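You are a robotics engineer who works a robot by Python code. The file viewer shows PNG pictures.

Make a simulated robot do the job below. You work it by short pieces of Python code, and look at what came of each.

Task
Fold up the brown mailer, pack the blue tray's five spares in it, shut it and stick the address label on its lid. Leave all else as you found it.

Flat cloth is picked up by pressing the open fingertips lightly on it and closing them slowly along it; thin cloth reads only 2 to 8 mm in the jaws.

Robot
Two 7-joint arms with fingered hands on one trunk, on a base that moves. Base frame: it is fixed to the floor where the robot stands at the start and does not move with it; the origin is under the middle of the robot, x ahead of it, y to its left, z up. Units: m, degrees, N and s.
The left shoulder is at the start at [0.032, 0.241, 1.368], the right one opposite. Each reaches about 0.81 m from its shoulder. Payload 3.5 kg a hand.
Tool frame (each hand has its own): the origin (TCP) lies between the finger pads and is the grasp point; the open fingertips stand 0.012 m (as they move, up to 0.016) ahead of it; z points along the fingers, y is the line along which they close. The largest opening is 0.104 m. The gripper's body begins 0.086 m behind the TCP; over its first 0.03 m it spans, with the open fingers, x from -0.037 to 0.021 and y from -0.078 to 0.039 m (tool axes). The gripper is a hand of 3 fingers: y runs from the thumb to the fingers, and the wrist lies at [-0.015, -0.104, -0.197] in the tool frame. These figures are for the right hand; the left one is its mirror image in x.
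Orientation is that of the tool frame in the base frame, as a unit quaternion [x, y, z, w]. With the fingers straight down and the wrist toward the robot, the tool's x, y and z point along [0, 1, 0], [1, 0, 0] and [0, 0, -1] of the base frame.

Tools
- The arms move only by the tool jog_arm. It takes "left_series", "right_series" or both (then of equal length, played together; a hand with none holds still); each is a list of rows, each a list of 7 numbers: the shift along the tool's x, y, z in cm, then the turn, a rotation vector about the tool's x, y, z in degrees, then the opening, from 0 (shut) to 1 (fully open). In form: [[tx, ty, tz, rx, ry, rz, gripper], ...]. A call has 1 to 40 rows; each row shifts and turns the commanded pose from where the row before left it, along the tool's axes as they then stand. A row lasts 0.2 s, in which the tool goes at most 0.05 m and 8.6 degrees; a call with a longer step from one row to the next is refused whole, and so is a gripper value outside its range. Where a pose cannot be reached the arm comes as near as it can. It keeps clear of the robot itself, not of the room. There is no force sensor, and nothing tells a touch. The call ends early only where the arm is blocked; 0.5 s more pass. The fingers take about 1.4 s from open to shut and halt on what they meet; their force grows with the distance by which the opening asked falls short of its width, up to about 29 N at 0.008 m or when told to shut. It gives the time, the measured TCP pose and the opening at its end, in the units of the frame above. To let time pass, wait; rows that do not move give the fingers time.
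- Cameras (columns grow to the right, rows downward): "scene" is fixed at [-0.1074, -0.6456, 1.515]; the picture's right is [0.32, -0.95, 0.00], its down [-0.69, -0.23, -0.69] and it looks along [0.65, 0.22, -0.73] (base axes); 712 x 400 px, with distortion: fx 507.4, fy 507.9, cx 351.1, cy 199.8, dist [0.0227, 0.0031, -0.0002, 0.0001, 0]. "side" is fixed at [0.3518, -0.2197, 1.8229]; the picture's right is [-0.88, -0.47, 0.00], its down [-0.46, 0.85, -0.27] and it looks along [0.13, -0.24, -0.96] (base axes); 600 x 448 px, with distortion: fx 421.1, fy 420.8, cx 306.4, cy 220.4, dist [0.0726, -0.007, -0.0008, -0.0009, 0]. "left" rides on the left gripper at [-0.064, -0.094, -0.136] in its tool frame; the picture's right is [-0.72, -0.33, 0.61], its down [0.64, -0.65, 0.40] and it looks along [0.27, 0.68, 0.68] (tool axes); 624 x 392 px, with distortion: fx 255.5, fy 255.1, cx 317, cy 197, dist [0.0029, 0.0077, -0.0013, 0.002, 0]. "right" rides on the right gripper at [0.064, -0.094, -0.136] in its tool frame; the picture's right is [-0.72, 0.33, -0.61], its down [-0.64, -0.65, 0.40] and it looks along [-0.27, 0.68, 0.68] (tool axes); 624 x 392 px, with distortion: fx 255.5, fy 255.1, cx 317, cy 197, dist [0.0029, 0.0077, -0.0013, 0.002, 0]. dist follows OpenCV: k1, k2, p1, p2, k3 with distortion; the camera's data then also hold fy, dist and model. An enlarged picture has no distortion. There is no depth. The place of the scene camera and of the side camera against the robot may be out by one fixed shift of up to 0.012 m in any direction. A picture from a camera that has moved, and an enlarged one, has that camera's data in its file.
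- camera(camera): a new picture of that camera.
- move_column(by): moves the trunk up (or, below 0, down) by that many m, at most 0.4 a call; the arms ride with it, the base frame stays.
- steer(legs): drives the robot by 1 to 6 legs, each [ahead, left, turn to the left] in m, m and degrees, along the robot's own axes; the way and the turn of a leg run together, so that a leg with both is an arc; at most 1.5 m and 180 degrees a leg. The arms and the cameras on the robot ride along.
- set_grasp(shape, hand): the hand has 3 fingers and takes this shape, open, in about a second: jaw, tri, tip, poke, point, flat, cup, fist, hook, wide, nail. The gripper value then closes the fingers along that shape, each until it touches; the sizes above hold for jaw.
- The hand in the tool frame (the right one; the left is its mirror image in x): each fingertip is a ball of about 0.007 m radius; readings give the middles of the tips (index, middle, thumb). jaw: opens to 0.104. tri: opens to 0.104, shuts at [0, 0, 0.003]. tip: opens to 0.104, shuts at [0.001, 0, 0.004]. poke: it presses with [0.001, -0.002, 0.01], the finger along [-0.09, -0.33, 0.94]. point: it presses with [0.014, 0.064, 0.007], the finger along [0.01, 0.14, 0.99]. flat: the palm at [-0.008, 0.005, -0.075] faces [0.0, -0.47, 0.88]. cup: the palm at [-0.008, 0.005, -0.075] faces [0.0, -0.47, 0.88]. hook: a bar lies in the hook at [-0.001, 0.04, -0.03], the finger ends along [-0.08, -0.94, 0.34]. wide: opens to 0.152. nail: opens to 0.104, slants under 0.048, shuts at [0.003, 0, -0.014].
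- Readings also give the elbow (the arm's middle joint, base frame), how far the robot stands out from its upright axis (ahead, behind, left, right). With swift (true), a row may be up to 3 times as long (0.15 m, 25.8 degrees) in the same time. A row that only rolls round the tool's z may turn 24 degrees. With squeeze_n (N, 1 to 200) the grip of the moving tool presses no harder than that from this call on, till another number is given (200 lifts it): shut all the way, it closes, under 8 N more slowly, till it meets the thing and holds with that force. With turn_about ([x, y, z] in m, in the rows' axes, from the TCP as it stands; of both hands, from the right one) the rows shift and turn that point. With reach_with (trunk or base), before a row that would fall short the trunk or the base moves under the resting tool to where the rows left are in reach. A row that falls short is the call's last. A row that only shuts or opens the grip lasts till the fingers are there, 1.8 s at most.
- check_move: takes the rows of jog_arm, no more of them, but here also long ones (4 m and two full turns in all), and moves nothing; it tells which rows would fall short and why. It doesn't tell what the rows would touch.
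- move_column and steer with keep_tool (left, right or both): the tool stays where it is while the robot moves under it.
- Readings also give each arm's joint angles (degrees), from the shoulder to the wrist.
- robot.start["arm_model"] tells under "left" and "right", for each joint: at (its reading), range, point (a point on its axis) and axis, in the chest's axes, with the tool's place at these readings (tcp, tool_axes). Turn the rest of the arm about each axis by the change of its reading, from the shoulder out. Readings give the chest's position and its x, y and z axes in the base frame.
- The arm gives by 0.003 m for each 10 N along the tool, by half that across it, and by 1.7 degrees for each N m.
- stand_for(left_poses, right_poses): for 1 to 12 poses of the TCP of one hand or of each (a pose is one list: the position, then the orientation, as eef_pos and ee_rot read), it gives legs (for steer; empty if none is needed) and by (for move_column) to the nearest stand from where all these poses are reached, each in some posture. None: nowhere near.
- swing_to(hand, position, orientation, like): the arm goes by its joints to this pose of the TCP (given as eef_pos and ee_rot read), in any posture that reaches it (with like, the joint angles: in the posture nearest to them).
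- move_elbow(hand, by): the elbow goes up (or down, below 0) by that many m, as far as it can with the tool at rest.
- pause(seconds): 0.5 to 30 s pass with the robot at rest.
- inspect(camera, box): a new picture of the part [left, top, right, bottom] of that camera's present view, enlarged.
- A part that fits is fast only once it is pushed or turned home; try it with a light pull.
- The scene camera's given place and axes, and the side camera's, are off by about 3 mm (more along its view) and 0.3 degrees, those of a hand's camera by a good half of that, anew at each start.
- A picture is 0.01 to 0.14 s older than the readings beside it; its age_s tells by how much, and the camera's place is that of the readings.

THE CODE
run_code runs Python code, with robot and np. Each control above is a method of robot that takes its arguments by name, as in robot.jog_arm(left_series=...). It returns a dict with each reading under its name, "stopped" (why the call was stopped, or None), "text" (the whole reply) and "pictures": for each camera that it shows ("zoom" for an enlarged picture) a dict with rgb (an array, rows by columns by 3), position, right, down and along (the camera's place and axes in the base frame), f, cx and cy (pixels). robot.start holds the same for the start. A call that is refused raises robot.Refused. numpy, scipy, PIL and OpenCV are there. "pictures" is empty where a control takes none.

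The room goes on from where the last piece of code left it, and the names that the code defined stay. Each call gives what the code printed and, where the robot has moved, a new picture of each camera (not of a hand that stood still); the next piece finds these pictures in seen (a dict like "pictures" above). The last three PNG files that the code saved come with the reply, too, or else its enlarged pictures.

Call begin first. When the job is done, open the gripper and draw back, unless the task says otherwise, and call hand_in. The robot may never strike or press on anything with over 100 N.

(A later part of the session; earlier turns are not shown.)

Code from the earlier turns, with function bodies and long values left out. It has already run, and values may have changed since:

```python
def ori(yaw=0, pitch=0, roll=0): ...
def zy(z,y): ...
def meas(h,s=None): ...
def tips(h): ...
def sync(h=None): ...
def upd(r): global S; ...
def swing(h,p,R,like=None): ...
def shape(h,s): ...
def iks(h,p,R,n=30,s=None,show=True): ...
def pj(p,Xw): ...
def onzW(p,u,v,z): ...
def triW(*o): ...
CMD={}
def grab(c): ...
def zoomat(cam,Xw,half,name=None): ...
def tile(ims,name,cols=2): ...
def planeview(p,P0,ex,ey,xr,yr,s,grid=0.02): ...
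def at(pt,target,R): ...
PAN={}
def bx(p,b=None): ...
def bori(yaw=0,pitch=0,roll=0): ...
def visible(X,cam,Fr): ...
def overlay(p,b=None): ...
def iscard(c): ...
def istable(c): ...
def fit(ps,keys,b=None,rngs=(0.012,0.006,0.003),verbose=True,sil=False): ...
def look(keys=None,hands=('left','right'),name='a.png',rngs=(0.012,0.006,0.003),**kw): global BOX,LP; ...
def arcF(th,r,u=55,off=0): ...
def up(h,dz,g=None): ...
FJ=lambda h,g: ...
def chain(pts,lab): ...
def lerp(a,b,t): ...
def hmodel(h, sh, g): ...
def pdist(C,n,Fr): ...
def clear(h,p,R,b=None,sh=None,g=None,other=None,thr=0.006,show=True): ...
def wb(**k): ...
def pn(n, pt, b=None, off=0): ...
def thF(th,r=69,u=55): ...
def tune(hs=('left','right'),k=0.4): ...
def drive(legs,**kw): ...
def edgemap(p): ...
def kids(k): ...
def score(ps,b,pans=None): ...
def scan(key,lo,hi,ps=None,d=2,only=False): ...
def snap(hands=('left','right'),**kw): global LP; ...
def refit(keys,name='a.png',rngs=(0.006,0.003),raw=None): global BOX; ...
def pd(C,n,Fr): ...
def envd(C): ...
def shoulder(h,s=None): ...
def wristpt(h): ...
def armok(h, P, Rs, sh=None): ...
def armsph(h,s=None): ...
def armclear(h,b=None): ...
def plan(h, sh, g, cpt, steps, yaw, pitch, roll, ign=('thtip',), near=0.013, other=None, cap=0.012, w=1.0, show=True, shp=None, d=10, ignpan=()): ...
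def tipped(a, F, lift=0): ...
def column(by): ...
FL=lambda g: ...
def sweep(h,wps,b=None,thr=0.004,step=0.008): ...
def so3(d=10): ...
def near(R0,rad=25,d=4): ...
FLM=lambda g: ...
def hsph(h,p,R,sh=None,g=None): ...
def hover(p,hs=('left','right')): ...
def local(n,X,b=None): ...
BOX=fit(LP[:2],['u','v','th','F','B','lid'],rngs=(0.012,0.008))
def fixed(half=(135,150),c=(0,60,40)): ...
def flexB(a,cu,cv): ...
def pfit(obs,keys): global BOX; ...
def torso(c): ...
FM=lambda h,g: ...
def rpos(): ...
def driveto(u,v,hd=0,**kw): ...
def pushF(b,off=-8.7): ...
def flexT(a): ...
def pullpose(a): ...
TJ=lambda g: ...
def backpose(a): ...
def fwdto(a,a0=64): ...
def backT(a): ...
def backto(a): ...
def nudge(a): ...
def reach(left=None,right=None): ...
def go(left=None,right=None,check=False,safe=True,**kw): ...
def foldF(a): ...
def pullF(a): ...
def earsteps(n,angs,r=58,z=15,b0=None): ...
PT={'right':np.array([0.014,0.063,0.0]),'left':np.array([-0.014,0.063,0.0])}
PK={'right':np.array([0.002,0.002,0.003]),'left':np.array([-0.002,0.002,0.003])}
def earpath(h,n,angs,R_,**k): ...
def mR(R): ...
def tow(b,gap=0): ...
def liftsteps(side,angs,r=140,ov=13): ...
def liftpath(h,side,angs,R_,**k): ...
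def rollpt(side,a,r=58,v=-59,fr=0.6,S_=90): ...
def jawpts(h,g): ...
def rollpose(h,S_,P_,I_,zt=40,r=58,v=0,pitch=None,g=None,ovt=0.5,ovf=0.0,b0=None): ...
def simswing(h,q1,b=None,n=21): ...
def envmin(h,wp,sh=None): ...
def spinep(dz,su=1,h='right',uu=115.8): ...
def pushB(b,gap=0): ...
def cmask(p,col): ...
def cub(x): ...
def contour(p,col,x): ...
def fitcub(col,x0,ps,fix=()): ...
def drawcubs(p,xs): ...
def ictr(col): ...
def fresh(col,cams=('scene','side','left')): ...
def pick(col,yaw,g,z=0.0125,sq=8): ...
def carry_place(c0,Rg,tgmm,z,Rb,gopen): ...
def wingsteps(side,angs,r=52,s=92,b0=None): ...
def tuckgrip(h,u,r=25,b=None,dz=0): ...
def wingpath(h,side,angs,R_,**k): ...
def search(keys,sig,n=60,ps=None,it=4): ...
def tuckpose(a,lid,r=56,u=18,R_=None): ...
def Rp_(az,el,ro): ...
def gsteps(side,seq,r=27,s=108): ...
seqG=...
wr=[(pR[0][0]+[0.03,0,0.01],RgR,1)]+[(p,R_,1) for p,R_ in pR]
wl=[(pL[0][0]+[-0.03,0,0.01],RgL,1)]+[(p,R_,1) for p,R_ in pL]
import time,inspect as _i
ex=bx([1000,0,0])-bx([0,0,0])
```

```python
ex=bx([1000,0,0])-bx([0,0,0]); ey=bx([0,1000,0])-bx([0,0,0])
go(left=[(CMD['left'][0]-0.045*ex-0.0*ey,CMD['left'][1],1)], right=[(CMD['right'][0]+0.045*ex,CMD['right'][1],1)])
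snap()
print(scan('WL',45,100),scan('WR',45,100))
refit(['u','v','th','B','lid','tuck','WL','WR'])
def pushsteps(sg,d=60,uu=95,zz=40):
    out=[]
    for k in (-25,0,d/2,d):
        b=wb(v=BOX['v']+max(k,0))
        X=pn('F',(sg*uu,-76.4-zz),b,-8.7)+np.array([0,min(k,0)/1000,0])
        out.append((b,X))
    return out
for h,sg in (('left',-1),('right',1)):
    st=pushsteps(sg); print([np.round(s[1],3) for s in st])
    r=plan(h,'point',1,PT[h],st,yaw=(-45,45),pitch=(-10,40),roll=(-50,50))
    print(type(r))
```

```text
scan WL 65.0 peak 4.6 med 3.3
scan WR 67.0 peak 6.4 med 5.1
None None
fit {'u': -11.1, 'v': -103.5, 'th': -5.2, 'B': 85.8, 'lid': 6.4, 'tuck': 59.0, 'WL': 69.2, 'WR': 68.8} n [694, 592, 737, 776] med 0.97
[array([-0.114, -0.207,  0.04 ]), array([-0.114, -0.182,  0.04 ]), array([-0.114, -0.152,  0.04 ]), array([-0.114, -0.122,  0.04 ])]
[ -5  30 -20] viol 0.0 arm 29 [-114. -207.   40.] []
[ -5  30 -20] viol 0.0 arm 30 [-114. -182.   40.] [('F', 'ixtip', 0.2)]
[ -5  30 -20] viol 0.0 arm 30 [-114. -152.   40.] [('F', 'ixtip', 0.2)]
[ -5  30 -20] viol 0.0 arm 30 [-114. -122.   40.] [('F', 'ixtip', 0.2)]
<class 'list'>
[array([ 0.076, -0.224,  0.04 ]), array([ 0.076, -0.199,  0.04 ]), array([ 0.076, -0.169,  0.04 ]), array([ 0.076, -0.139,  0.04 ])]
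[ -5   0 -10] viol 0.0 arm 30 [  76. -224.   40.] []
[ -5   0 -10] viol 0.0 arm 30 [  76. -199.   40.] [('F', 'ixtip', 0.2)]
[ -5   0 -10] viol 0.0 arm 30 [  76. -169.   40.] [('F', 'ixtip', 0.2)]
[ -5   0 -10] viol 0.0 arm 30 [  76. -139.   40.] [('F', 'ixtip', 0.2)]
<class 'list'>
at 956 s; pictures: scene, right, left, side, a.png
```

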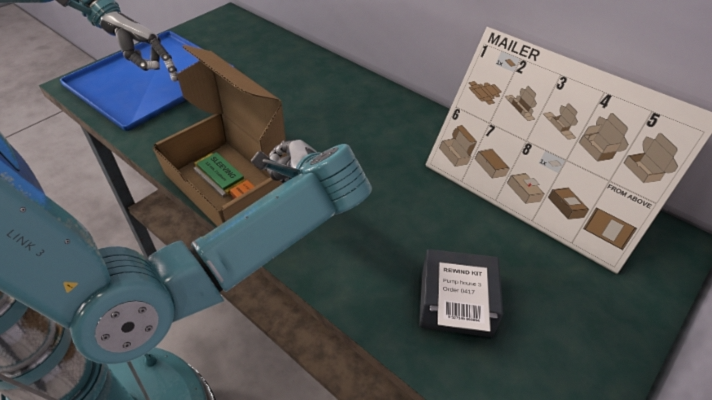

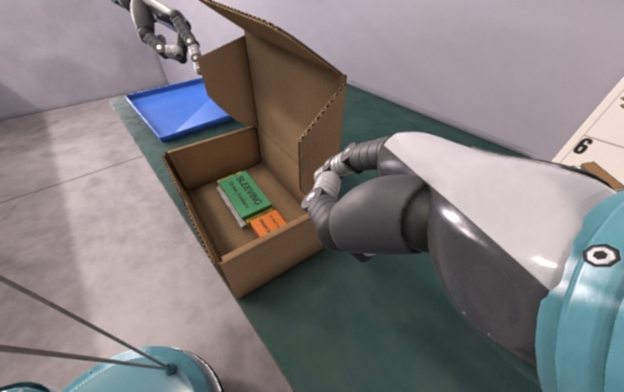

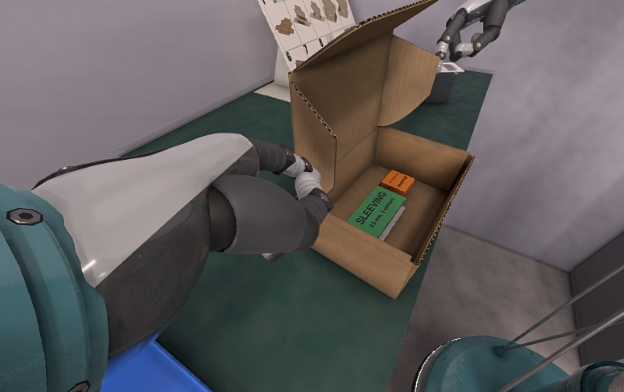

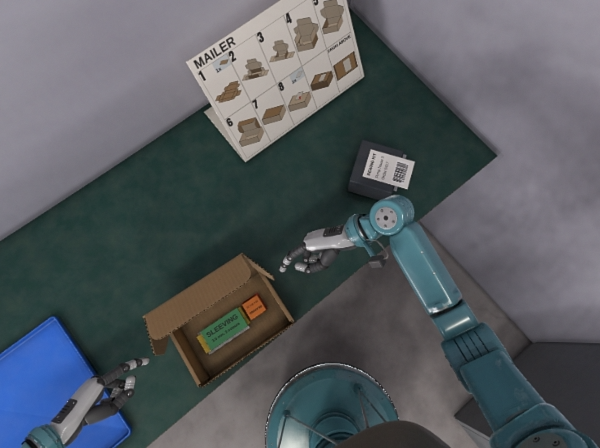

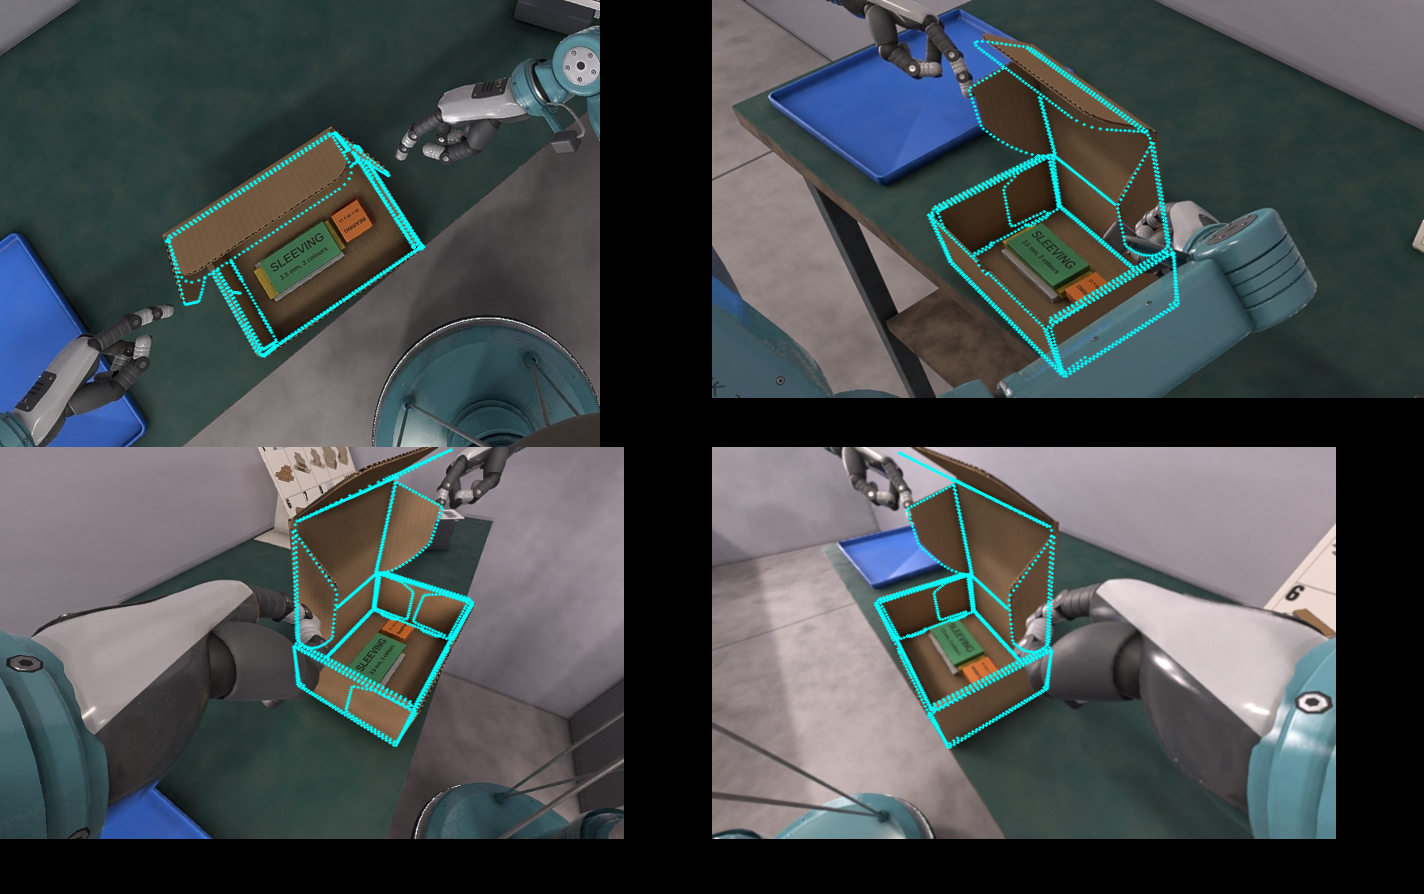

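```python
BOX['lid']=2.0
WP={}
for h,sg in (('left',-1),('right',1)):
    R_=ori(sg*15,12,-sg*10)
    st=pushsteps(sg)
    P=[s[1] for s in st]
    vend=-0.182+0.06 if True else 0
    # end with the front wall square to the table
    P[-1]=np.array([P[-1][0],-0.1285,0.04]); P[-2]=(P[1]+P[-1])/2
    pre=P[0]+np.array([sg*0.07,-0.005,0.10])
    w=[(at(PT[h],x,R_),R_,1) for x in [pre]+P]
    WP[h]=w
    print(h,sweep(h,w[:2]))
print(go(left=WP['left'],right=WP['right'],check=True))
```

```text
sweep {}
left None
sweep {}
right None
['every row is in reach']
True
at 956 s; pictures: scene, side
```

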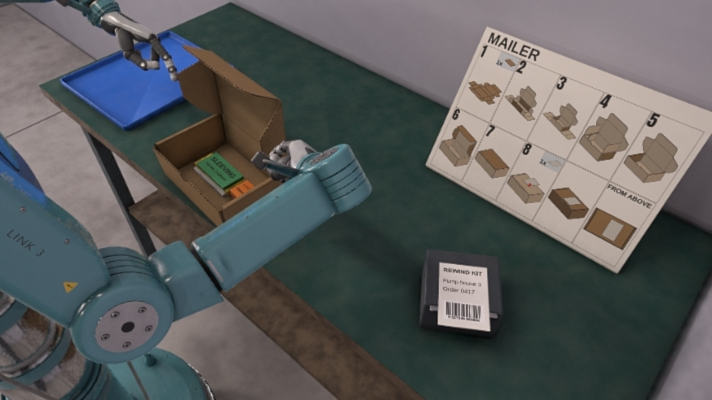

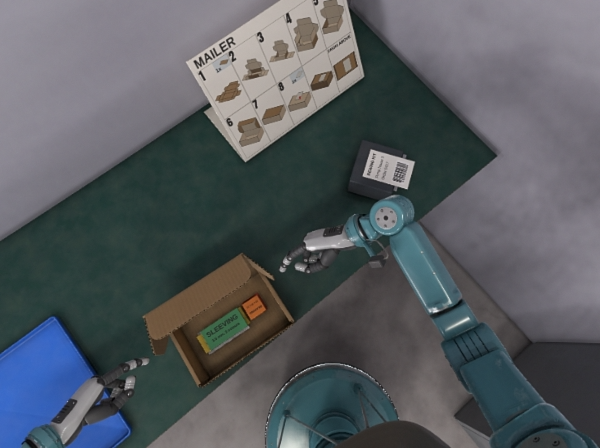

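```python
go(left=WP['left'][:2],right=WP['right'][:2])
go(left=[w+(2,) for w in WP['left'][2:3]]+[w+(4,) for w in WP['left'][3:]],right=[w+(2,) for w in WP['right'][2:3]]+[w+(4,) for w in WP['right'][3:]])
BOX.update(v=-43,th=0,u=-18)
snap()
print(search(['u','v','th','lid'],[8,5,3,4]))
refit(['u','v','th','F','B','lid','tuck','WL','WR'])
```

```text
search {'u': -13.2, 'v': -42.8, 'th': 0.7, 'lid': 2.4} 55.3
None
fit {'u': -12.4, 'v': -43.4, 'th': 0.6, 'F': 88.8, 'B': 86.5, 'lid': 1.7, 'tuck': 58.1, 'WL': 71.0, 'WR': 69.9} n [921, 831, 396, 277] med 0.88
at 961 s; pictures: scene, right, left, side, a.png
```

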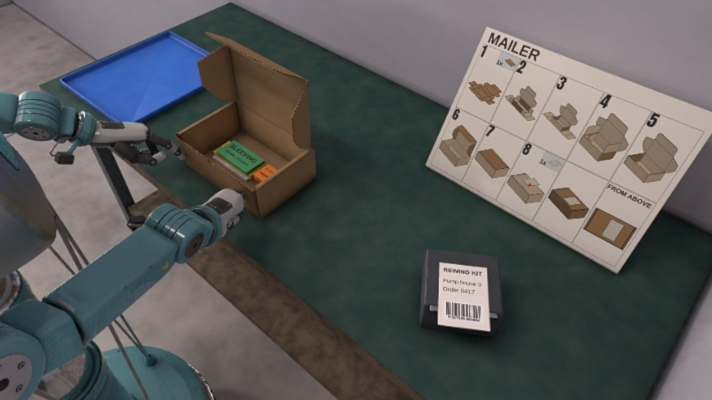

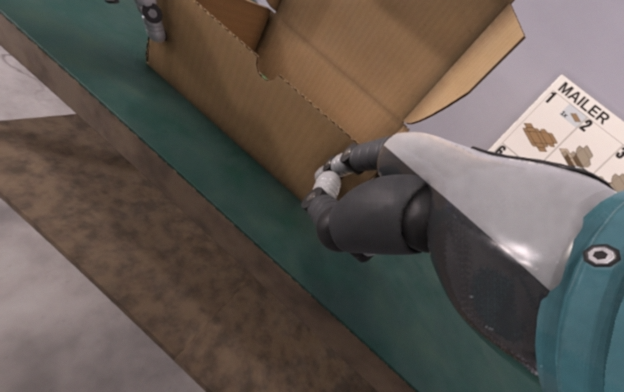

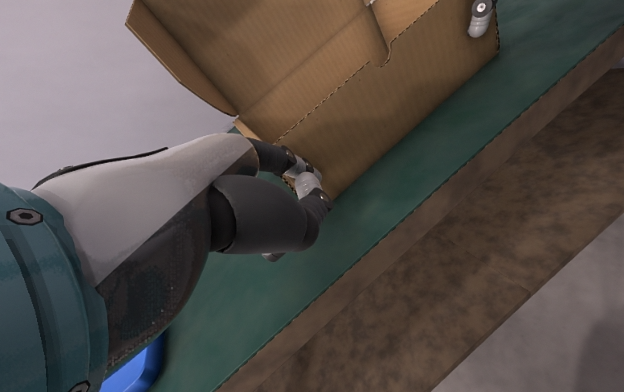

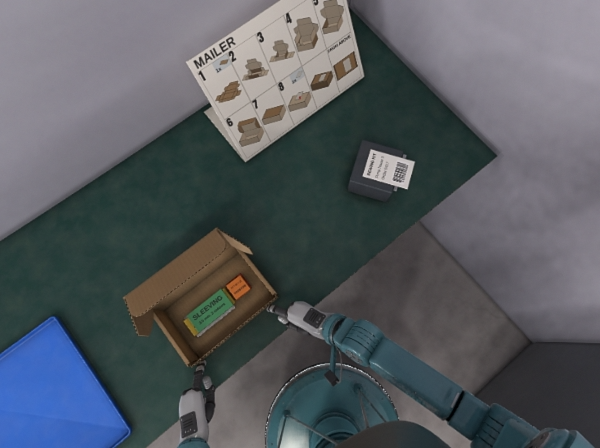

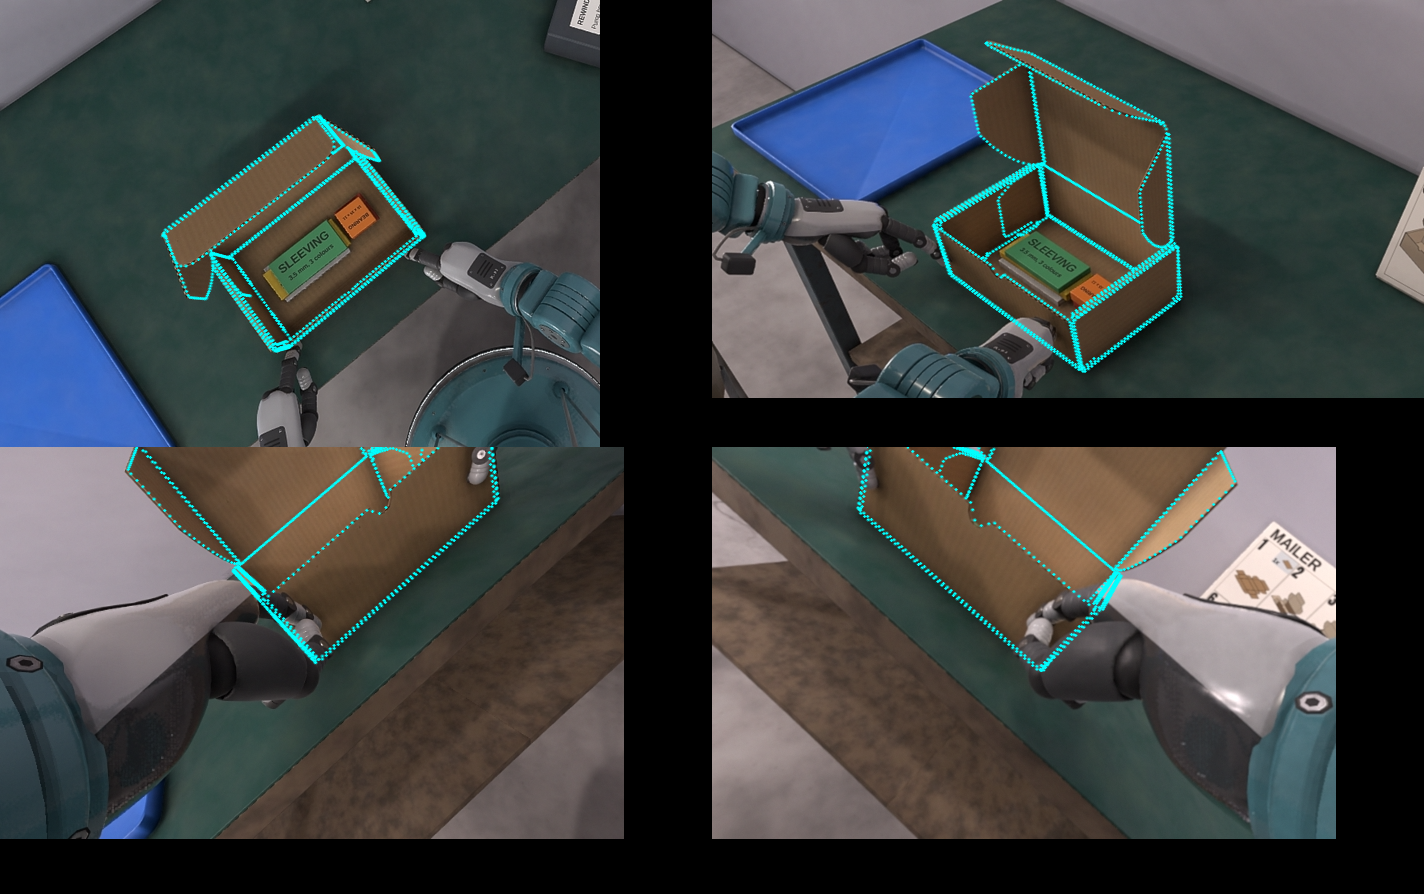

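```python
for nm in ('PAN','PANELS','POLY','PN','OUT'):
    if nm in globals(): print(nm,type(globals()[nm]))
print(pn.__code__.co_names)
for g in (0.3,0.4,0.5,0.6): print(g,jawpts('right',g))
print(rpos(), shoulder('right'))
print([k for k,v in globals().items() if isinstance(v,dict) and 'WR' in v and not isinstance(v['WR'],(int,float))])
```

```text
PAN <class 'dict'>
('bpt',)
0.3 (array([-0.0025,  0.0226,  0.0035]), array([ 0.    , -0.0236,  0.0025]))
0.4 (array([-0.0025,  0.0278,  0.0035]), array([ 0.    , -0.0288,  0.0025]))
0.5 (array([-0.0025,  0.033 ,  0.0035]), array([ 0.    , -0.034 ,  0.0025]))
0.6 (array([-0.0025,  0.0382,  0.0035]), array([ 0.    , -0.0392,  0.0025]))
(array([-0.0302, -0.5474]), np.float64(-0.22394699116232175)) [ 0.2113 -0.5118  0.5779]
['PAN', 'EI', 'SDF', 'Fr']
at 961 s; pictures: none, as the robot has not moved
```

```python
for k in ('WR','tuck','lid'):
    print(k,[ (np.round(np.array(x),1).tolist() if not isinstance(x,str) and x is not None else x) for x in PAN[k]] if isinstance(PAN[k],(tuple,list)) else PAN[k])
C,r,l=hsph('right',np.zeros(3),np.eye(3),'jaw',0.45)
print(len(C)); 
for c,rr,ll in zip(C,r,l):
    if c[2]>-0.15: print(ll,np.round(c*1000).astype(int).tolist(),round(rr*1000),end='; ')
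```

```text
WR {'par': 'lid', 'hp': array([0.1093, 0.    , 0.    ]), 'ax': array([ 0., -1.,  0.]), 'poly': array([[0.1093, 0.16  , 0.    ],
       [0.121 , 0.1615, 0.    ],
       [0.133 , 0.1665, 0.    ],
       [0.145 , 0.1755, 0.    ],
       [0.158 , 0.1885, 0.    ],
       [0.17  , 0.204 , 0.    ],
       [0.1815, 0.2225, 0.    ],
       [0.1815, 0.2745, 0.    ],
       [0.1093, 0.2995, 0.    ]])}
tuck {'par': 'lid', 'hp': array([0.    , 0.3062, 0.    ]), 'ax': array([1., 0., 0.]), 'poly': array([[ 0.1048,  0.3062,  0.    ],
       [ 0.1048,  0.36  ,  0.    ],
       [ 0.103 ,  0.369 ,  0.    ],
       [ 0.099 ,  0.375 ,  0.    ],
       [ 0.093 ,  0.3795,  0.    ],
       [ 0.084 ,  0.3815,  0.    ],
       [-0.084 ,  0.3815,  0.    ],
       [-0.093 ,  0.3795,  0.    ],
       [-0.099 ,  0.375 ,  0.    ],
       [-0.103 ,  0.369 ,  0.    ],
       [-0.1048,  0.36  ,  0.    ],
       [-0.1048,  0.3062,  0.    ]])}
lid {'par': 'B', 'hp': array([0.   , 0.157, 0.   ]), 'ax': array([1., 0., 0.]), 'poly': array([[ 0.1093,  0.157 ,  0.    ],
       [ 0.1093,  0.3062,  0.    ],
       [-0.1093,  0.3062,  0.    ],
       [-0.1093,  0.157 ,  0.    ]])}
89
th0 [3, -30, -90] 15; th0 [3, -32, -83] 14; th0 [3, -33, -77] 14; th0 [2, -35, -70] 13; th0 [2, -37, -63] 12; th0 [2, -38, -57] 12; th1 [2, -40, -50] 11; th1 [2, -39, -43] 10; th1 [2, -38, -36] 10; th1 [1, -37, -29] 9; th1 [1, -36, -23] 9; th2 [1, -35, -16] 8; th2 [0, -32, -7] 8; thtip [0, -30, 1] 7; ix0 [9, 29, -77] 9; ix0 [9, 30, -70] 9; ix0 [9, 31, -64] 9; ix0 [9, 32, -57] 9; ix0 [8, 33, -51] 9; ix0 [8, 34, -44] 9; ix0 [8, 35, -37] 9; ix1 [8, 36, -31] 8; ix1 [8, 35, -25] 8; ix1 [8, 34, -19] 8; ix1 [7, 33, -13] 8; ix2 [7, 32, -7] 8; ix2 [6, 30, -2] 8; ixtip [6, 29, 3] 7; md0 [-16, 33, -74] 9; md0 [-16, 35, -68] 9; md0 [-15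, 37, -62] 9; md0 [-15, 40, -56] 9; md0 [-15, 42, -50] 9; md0 [-15, 44, -43] 9; md0 [-14, 46, -37] 9; md1 [-14, 49, -31] 8; md1 [-14, 47, -25] 8; md1 [-13, 45, -19] 8; md1 [-12, 43, -12] 8; md2 [-12, 41, -6] 8; md2 [-12, 35, -1] 8; mdtip [-11, 29, 3] 7; palm0 [-15, 20, -83] 12; palm0 [-15, 14, -86] 13; palm0 [-15, 8, -89] 14; palm0 [-15, 2, -92] 14; palm0 [-15, -3, -94] 15; palm0 [-15, -9, -97] 16; palm1 [-15, -15, -100] 17; palm1 [-15, -20, -103] 18; palm1 [-15, -26, -107] 18; palm1 [-15, -32, -110] 18; palm1 [-15, -37, -113] 19; palm1 [-15, -42, -117] 20; palmtip [-15, -48, -120] 20; palm0 [9, 20, -83] 12; palm0 [9, 14, -86] 13; palm0 [9, 8, -89] 14; palm0 [9, 2, -92] 14; palm0 [9, -3, -94] 15; palm0 [9, -9, -97] 16; palm1 [9, -15, -100] 17; palm1 [8, -20, -103] 18; palm1 [7, -26, -107] 18; palm1 [7, -32, -110] 18; palm1 [6, -37, -113] 19; palm1 [5, -42, -117] 20; palmtip [4, -48, -120] 20; wrist0 [-15, -64, -142] 34; wrist0 [-15, -68, -148] 34; cam0 [20, -78, -140] 8; cam0 [26, -81, -140] 8; cam0 [32, -84, -140] 8; cam0 [37, -86, -141] 8; cam0 [43, -89, -141] 8; cam0 [49, -92, -141] 8; cam0 [54, -94, -142] 8; cam0 [60, -97, -142] 8; camtip [66, -100, -142] 8; cam [66, -102, -145] 22;
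at 961 s; pictures: none, as the robot has not moved
```

```python
def axrot(a,deg):
    from scipy.spatial.transform import Rotation as _R
    return _R.from_rotvec(np.array(a)/np.linalg.norm(a)*np.radians(deg)).as_matrix()
def cornerpose(h,b,R_,g,sf=112,offw=-8.3,offl=-8.3):
    sg=1 if h=='right' else -1; Wn='WR' if sg>0 else 'WL'
    f,t=jawpts(h,g); ix=np.array([0.006*sg,f[1],0.003])
    o=pn('lid',(0,157),b,0); es=pn('lid',(0,1157),b,0)-o; nl=pn('lid',(0,157),b,1000)-o
    ow=pn(Wn,(sg*109.3,157),b,0); nw=pn(Wn,(sg*109.3,157),b,1000)-ow
    A=np.array([nl,nw,es]); rhs=np.array([nl@(o-R_@ix)+offl/1000, nw@(ow-R_@t)+offw/1000, es@(o-R_@ix)+sf/1000])
    p=np.linalg.solve(A,rhs)
    er=pn(Wn,(sg*1109.3,157),b,0)-ow; eu=pn('lid',(1000,157),b,0)-o
    return p,dict(rt=round(1000*er@(p+R_@t-ow)),st=round(1000*es@(p+R_@t-ow)),uf=round(1000*eu@(p+R_@ix-o)))
exb=bx([1000,0,0])-bx([0,0,0])
for yaw,pitch,roll,g in [(25,0,-20,.45),(30,0,-20,.45),(35,0,-20,.45),(30,-10,-20,.45),(30,-10,-35,.45),(30,0,-35,.45),(35,-10,-25,.5),(40,-10,-25,.5)]:
    out=[]
    for lid,k in ((2,0),(25,.7),(50,.7)):
        b=wb(lid=lid,B=88,WR=95,WL=95)
        R_=axrot(exb,k*lid)@bori(yaw,pitch,roll)
        p,inf=cornerpose('right',b,R_,g)
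        c=clear('right',p,R_,b,'jaw',g,thr=0.003,show=False)
        wrist=p+R_@np.array([-0.015,-0.104,-0.197])
        out.append((lid,inf,c,np.round(wrist,2).tolist()))
    print(yaw,pitch,roll,g)
    for o in out: print('   ',o)
```

```text
25 0 -20 0.45
    (2, {'rt': 45, 'st': 110, 'uf': 82}, [('lid', 'ixtip', -1.4), ('WR', 'thtip', -0.7)], [0.21, -0.04, 0.37])
    (25, {'rt': 45, 'st': 116, 'uf': 82}, [('lid', 'ixtip', -1.4), ('WR', 'thtip', -0.7)], [0.21, -0.13, 0.33])
    (50, {'rt': 44, 'st': 123, 'uf': 82}, [('lid', 'ixtip', -1.4), ('WR', 'thtip', -0.7)], [0.21, -0.21, 0.26])
30 0 -20 0.45
    (2, {'rt': 42, 'st': 110, 'uf': 78}, [('lid', 'ixtip', -1.4), ('WR', 'thtip', -0.8)], [0.21, -0.03, 0.37])
    (25, {'rt': 42, 'st': 115, 'uf': 78}, [('lid', 'ixtip', -1.4), ('WR', 'thtip', -0.8)], [0.21, -0.12, 0.34])
    (50, {'rt': 41, 'st': 122, 'uf': 78}, [('lid', 'ixtip', -1.3), ('WR', 'thtip', -0.9)], [0.21, -0.2, 0.27])
35 0 -20 0.45
    (2, {'rt': 38, 'st': 110, 'uf': 74}, [('lid', 'ixtip', -1.3), ('WR', 'thtip', -1.0)], [0.21, -0.01, 0.37])
    (25, {'rt': 38, 'st': 115, 'uf': 74}, [('lid', 'ixtip', -1.3), ('WR', 'thtip', -1.0)], [0.21, -0.11, 0.34])
    (50, {'rt': 38, 'st': 121, 'uf': 74}, [('lid', 'ixtip', -1.3), ('WR', 'thtip', -1.0)], [0.21, -0.19, 0.28])
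30 -10 -20 0.45
    (2, {'rt': 39, 'st': 120, 'uf': 76}, [('lid', 'ixtip', -1.3), ('WR', 'thtip', -1.0)], [0.19, 0.01, 0.39])
    (25, {'rt': 38, 'st': 125, 'uf': 76}, [('lid', 'ixtip', -1.3), ('WR', 'thtip', -1.0)], [0.19, -0.09, 0.37])
    (50, {'rt': 36, 'st': 131, 'uf': 76}, [('lid', 'ixtip', -1.2), ('WR', 'thtip', -1.0)], [0.2, -0.18, 0.3])
30 -10 -35 0.45
    (2, {'rt': 38, 'st': 118, 'uf': 74}, [('lid', 'ixtip', -1.3), ('WR', 'thtip', -0.9)], [0.23, 0.03, 0.36])
    (25, {'rt': 37, 'st': 122, 'uf': 74}, [('lid', 'ixtip', -1.3), ('WR', 'thtip', -0.9)], [0.24, -0.06, 0.34])
    (50, {'rt': 36, 'st': 128, 'uf': 74}, [('lid', 'ixtip', -1.2), ('WR', 'thtip', -0.9)], [0.24, -0.15, 0.29])
30 0 -35 0.45
    (2, {'rt': 42, 'st': 109, 'uf': 78}, [('lid', 'ixtip', -1.4), ('WR', 'thtip', -0.6)], [0.25, -0.0, 0.34])
    (25, {'rt': 42, 'st': 114, 'uf': 78}, [('lid', 'ixtip', -1.4), ('WR', 'thtip', -0.6)], [0.25, -0.09, 0.32])
    (50, {'rt': 41, 'st': 121, 'uf': 79}, [('lid', 'ixtip', -1.3), ('WR', 'thtip', -0.6)], [0.25, -0.17, 0.26])
35 -10 -25 0.5
    (2, {'rt': 39, 'st': 120, 'uf': 68}, [('lid', 'ixtip', -1.2), ('WR', 'thtip', -1.0)], [0.2, 0.03, 0.38])
    (25, {'rt': 38, 'st': 125, 'uf': 68}, [('lid', 'ixtip', -1.1), ('WR', 'thtip', -1.1)], [0.21, -0.07, 0.36])
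    (50, {'rt': 36, 'st': 131, 'uf': 68}, [('lid', 'ixtip', -1.1), ('WR', 'thtip', -1.0)], [0.21, -0.16, 0.31])
40 -10 -25 0.5
    (2, {'rt': 35, 'st': 120, 'uf': 64}, [('lid', 'ixtip', -1.1), ('WR', 'thtip', -1.2)], [0.2, 0.04, 0.38])
    (25, {'rt': 34, 'st': 125, 'uf': 64}, [('lid', 'ixtip', -1.1), ('WR', 'thtip', -1.2)], [0.2, -0.06, 0.37])
    (50, {'rt': 32, 'st': 130, 'uf': 64}, [('lid', 'ixtip', -1.0), ('WR', 'thtip', -1.2)], [0.2, -0.15, 0.32])
at 961 s; pictures: none, as the robot has not moved
```

```python
W1={}
for h,sg in (('left',-1),('right',1)):
    p,R_=CMD[h][:2]
    Rn=bori(sg*33,0,-sg*25)
    W1[h]=[(p+np.array([0,-0.02,0.0]),R_,1),(p+np.array([sg*0.05,-0.025,0.08]),R_,1),(np.array([BOX['u']/1000+sg*0.23,-0.09,0.2]),Rn,1)]
    sweep(h,W1[h])
go(left=W1['left'],right=W1['right'])
shape('left','jaw');shape('right','jaw')
driveto(-0.012,-0.49,0)
sync()
print(rpos(),meas('left')[0],meas('right')[0])
```

```text
sweep {}
sweep {}
base [ -14. -496.] -0.12394699116232033
(array([-0.0136, -0.4958]), np.float64(-0.12394699116232033)) [-0.2257 -0.0365  0.1987] [ 0.2359 -0.0371  0.1997]
at 967 s; pictures: scene, right, left, side
```

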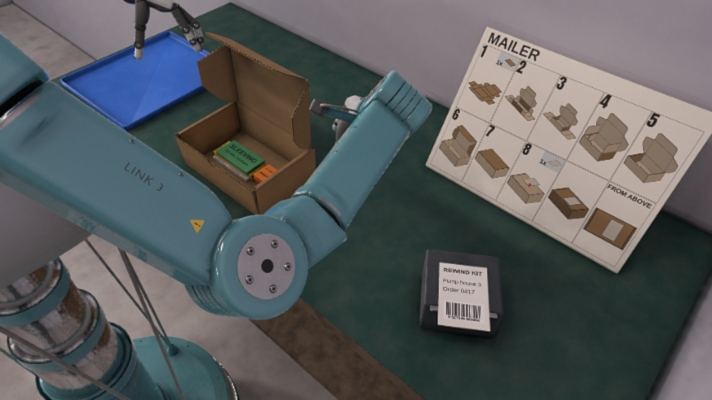

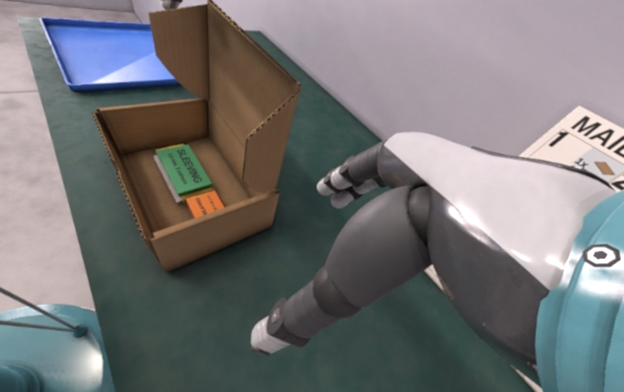

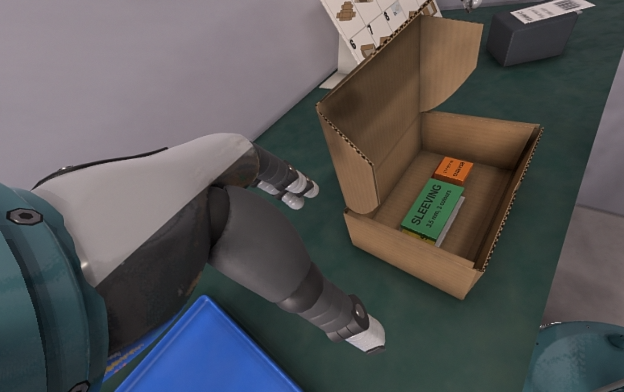

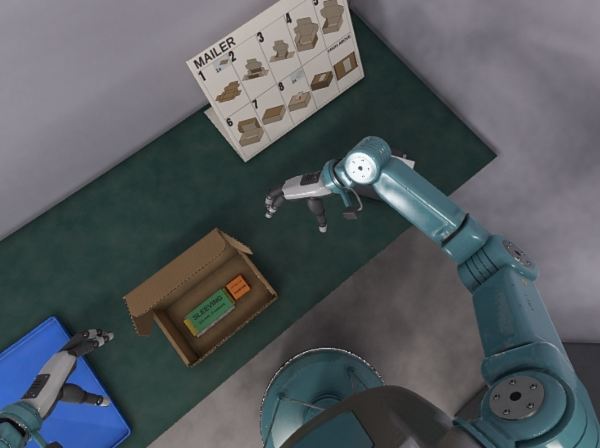

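```python
snap(); refit(['u','v','th','F','B','lid','tuck','WL','WR'])
exb=bx([1000,0,0])-bx([0,0,0]); eyb=bx([0,1000,0])-bx([0,0,0])
GC=0.45
def cpose(h,lid,B=88,W=95,sf=105,k=0.7,offl=-8.3):
    sg=1 if h=='right' else -1
    b=wb(lid=lid,B=B,WR=W,WL=W)
    R_=axrot(exb,k*lid)@bori(sg*33,0,-sg*25)
    p,inf=cornerpose(h,b,R_,GC,sf=sf,offl=offl)
    return p,R_,b,inf
CP={}
for h,sg in (('left',-1),('right',1)):
    p0,R0_,b,inf=cpose(h,BOX['lid'],B=BOX['B'],sf=112,offl=-11)
    w=[(p0+sg*0.07*exb,R0_,GC),(p0+sg*0.025*exb,R0_,GC),(p0,R0_,GC)]
    for lid,B,sf in ((10,88,111),(20,89,109),(30,89,107),(40,89,105),(50,89,103),(58,89,101)):
        p,R_,b,inf=cpose(h,lid,B=B,sf=sf); w.append((p,R_,GC))
        print(h,lid,inf,clear(h,p,R_,b,'jaw',GC,thr=0.004,show=False))
    CP[h]=w
    sweep(h,w[:2])
print(go(left=CP['left'],right=CP['right'],check=True))
```

```text
fit {'u': -12.4, 'v': -43.4, 'th': 0.5, 'F': 89.1, 'B': 86.7, 'lid': 1.5, 'tuck': 58.1, 'WL': 70.3, 'WR': 70.8} n [899, 823, 913, 862] med 0.98
left 10 {'rt': 40, 'st': 110, 'uf': -76} [('lid', 'ixtip', -1.3), ('WL', 'thtip', -0.8)]
left 20 {'rt': 40, 'st': 111, 'uf': -76} [('lid', 'ixtip', -1.3), ('WL', 'thtip', -0.9)]
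left 30 {'rt': 40, 'st': 112, 'uf': -76} [('lid', 'ixtip', -1.3), ('WL', 'thtip', -0.9)]
left 40 {'rt': 39, 'st': 112, 'uf': -76} [('lid', 'ixtip', -1.3), ('WL', 'thtip', -0.9)]
left 50 {'rt': 39, 'st': 113, 'uf': -76} [('lid', 'ixtip', -1.3), ('WL', 'thtip', -0.9)]
left 58 {'rt': 38, 'st': 113, 'uf': -76} [('lid', 'ixtip', -1.3), ('WL', 'thtip', -0.9)]
sweep {('lid', 'ix'): (1.4, [-144, 29, 192]), ('WL', 'ix'): (2.5, [-144, 29, 192])}
right 10 {'rt': 40, 'st': 110, 'uf': 76} [('lid', 'ixtip', -1.3), ('WR', 'thtip', -0.8)]
right 20 {'rt': 40, 'st': 111, 'uf': 76} [('lid', 'ixtip', -1.3), ('WR', 'thtip', -0.9)]
right 30 {'rt': 40, 'st': 112, 'uf': 76} [('lid', 'ixtip', -1.3), ('WR', 'thtip', -0.9)]
right 40 {'rt': 39, 'st': 112, 'uf': 76} [('lid', 'ixtip', -1.3), ('WR', 'thtip', -0.9)]
right 50 {'rt': 39, 'st': 113, 'uf': 76} [('lid', 'ixtip', -1.3), ('WR', 'thtip', -0.9)]
right 58 {'rt': 38, 'st': 113, 'uf': 76} [('lid', 'ixtip', -1.3), ('WR', 'thtip', -0.9)]
sweep {('lid', 'ix'): (1.4, [118, 31, 192]), ('WR', 'ix'): (2.5, [118, 31, 192])}
['every row is in reach']
True
at 971 s; pictures: scene, side, a.png
```

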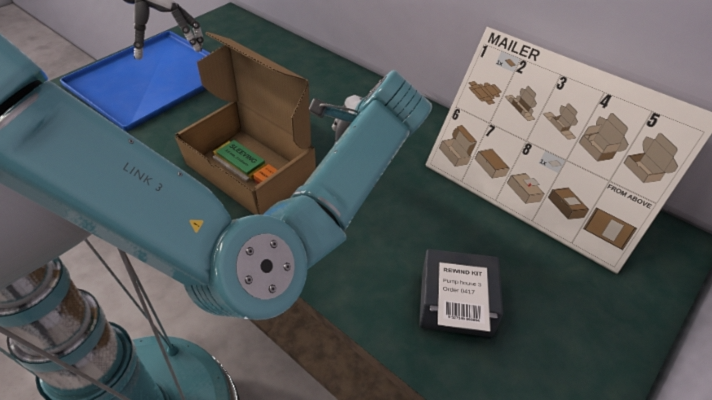

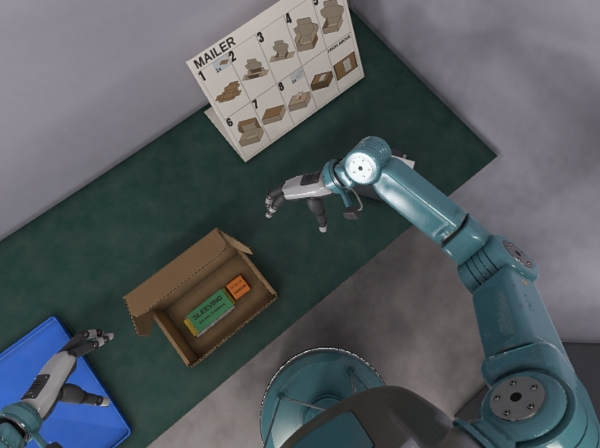

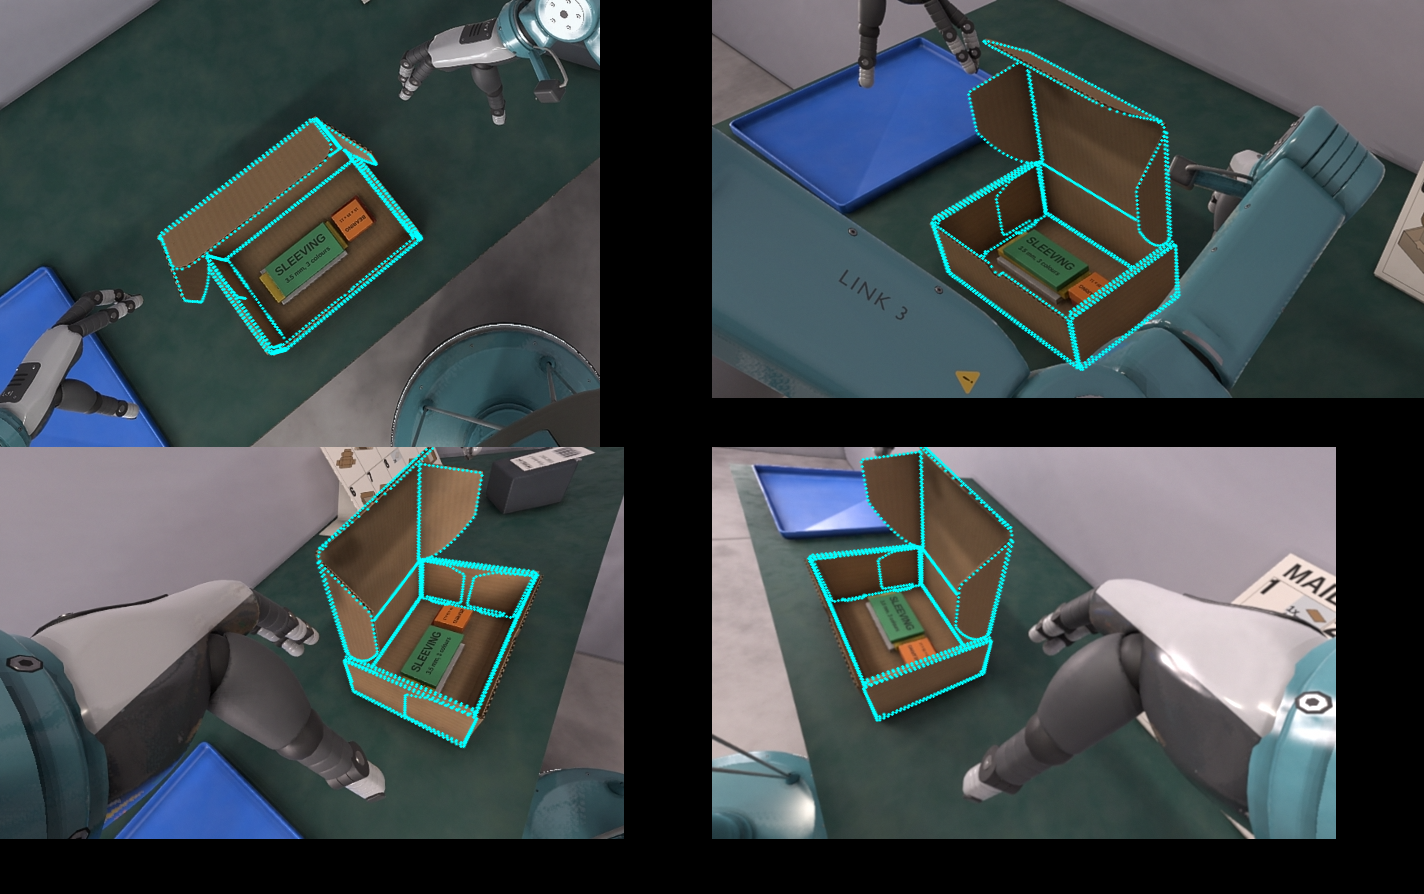

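```python
for h in CP:
    w=CP[h]; w[0]=(w[0][0]+0.005*eyb,)+w[0][1:]; w[1]=(w[1][0]+0.004*eyb,)+w[1][1:]
go(left=[CP['left'][0],CP['left'][0]+(4,)],right=[CP['right'][0],CP['right'][0]+(4,)])
tune()
go(left=[w+(3,) for w in CP['left'][1:5]],right=[w+(3,) for w in CP['right'][1:5]])
BOX.update(lid=20,B=88,WL=95,WR=95,F=86.5)
snap(); scan('lid',0,35); refit(['u','v','th','F','B','lid','tuck','WL','WR'])
```

```text
scan lid 20.0 peak 20.9 med 8.8
fit {'u': -12.8, 'v': -44.8, 'th': 0.4, 'F': 87.0, 'B': 92.1, 'lid': 13.9, 'tuck': 57.1, 'WL': 100.3, 'WR': 96.5} n [666, 369, 635, 588] med 1.08
at 978 s; pictures: scene, right, left, side, a.png
```

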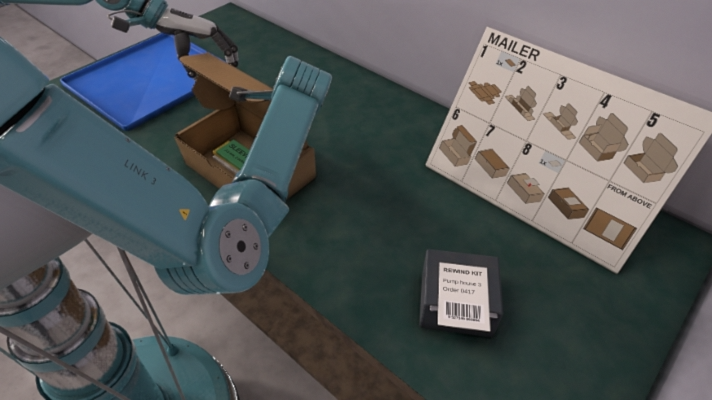

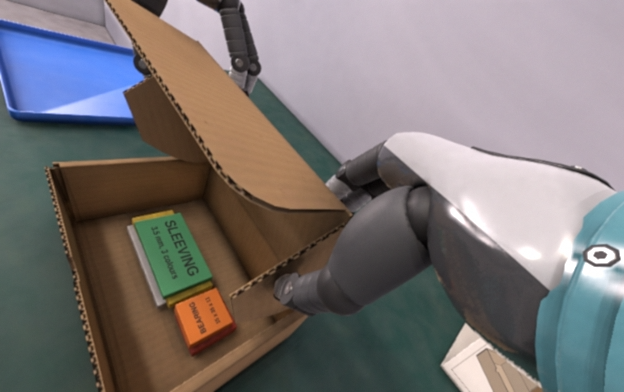

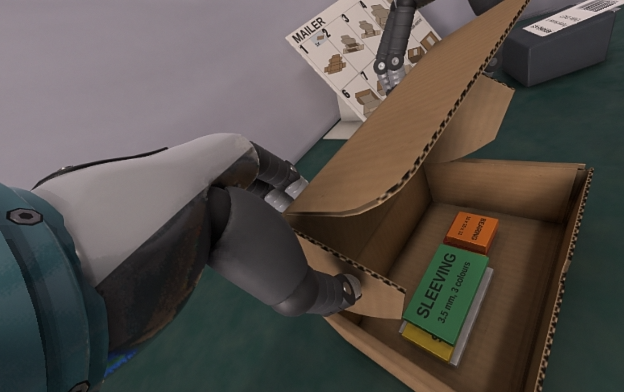

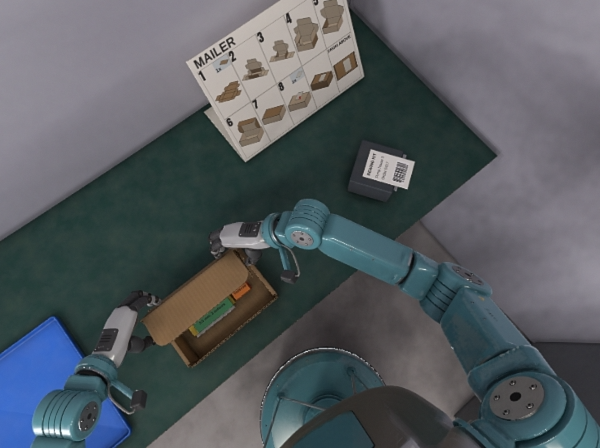

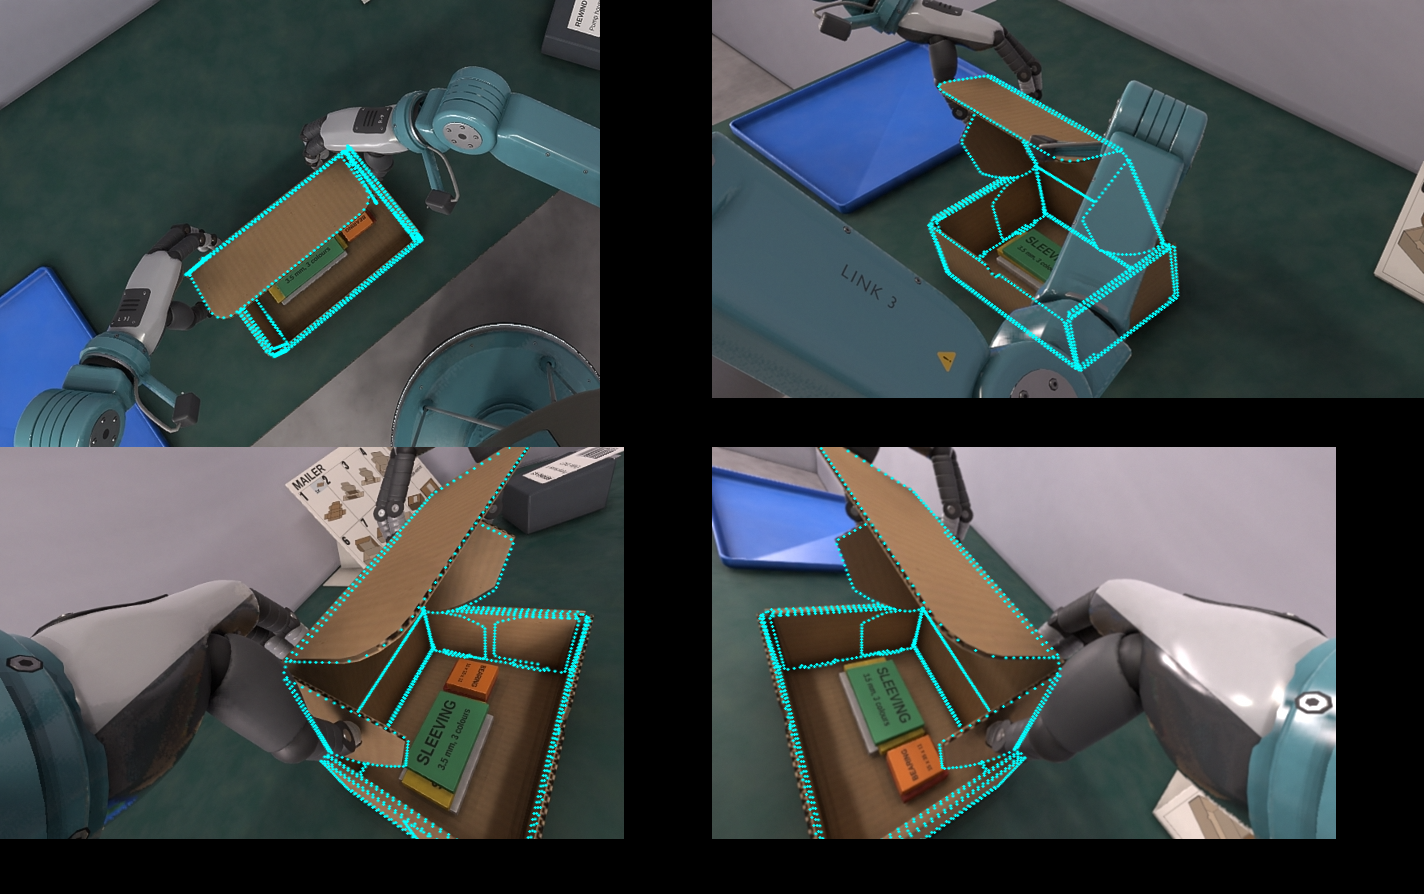

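```python
go(left=[w+(3,) for w in CP['left'][5:8]],right=[w+(3,) for w in CP['right'][5:8]])
BOX.update(lid=45,B=92)
snap(); scan('lid',30,60); refit(['u','v','th','F','B','lid','tuck','WL','WR'])
```

```text
scan lid 44.0 peak 15.0 med 6.8
fit {'u': -13.2, 'v': -43.8, 'th': 0.7, 'F': 87.2, 'B': 90.8, 'lid': 47.2, 'tuck': 55.1, 'WL': 98.7, 'WR': 95.4} n [439, 383, 592, 475] med 0.79
at 980 s; pictures: scene, right, left, side, a.png
```

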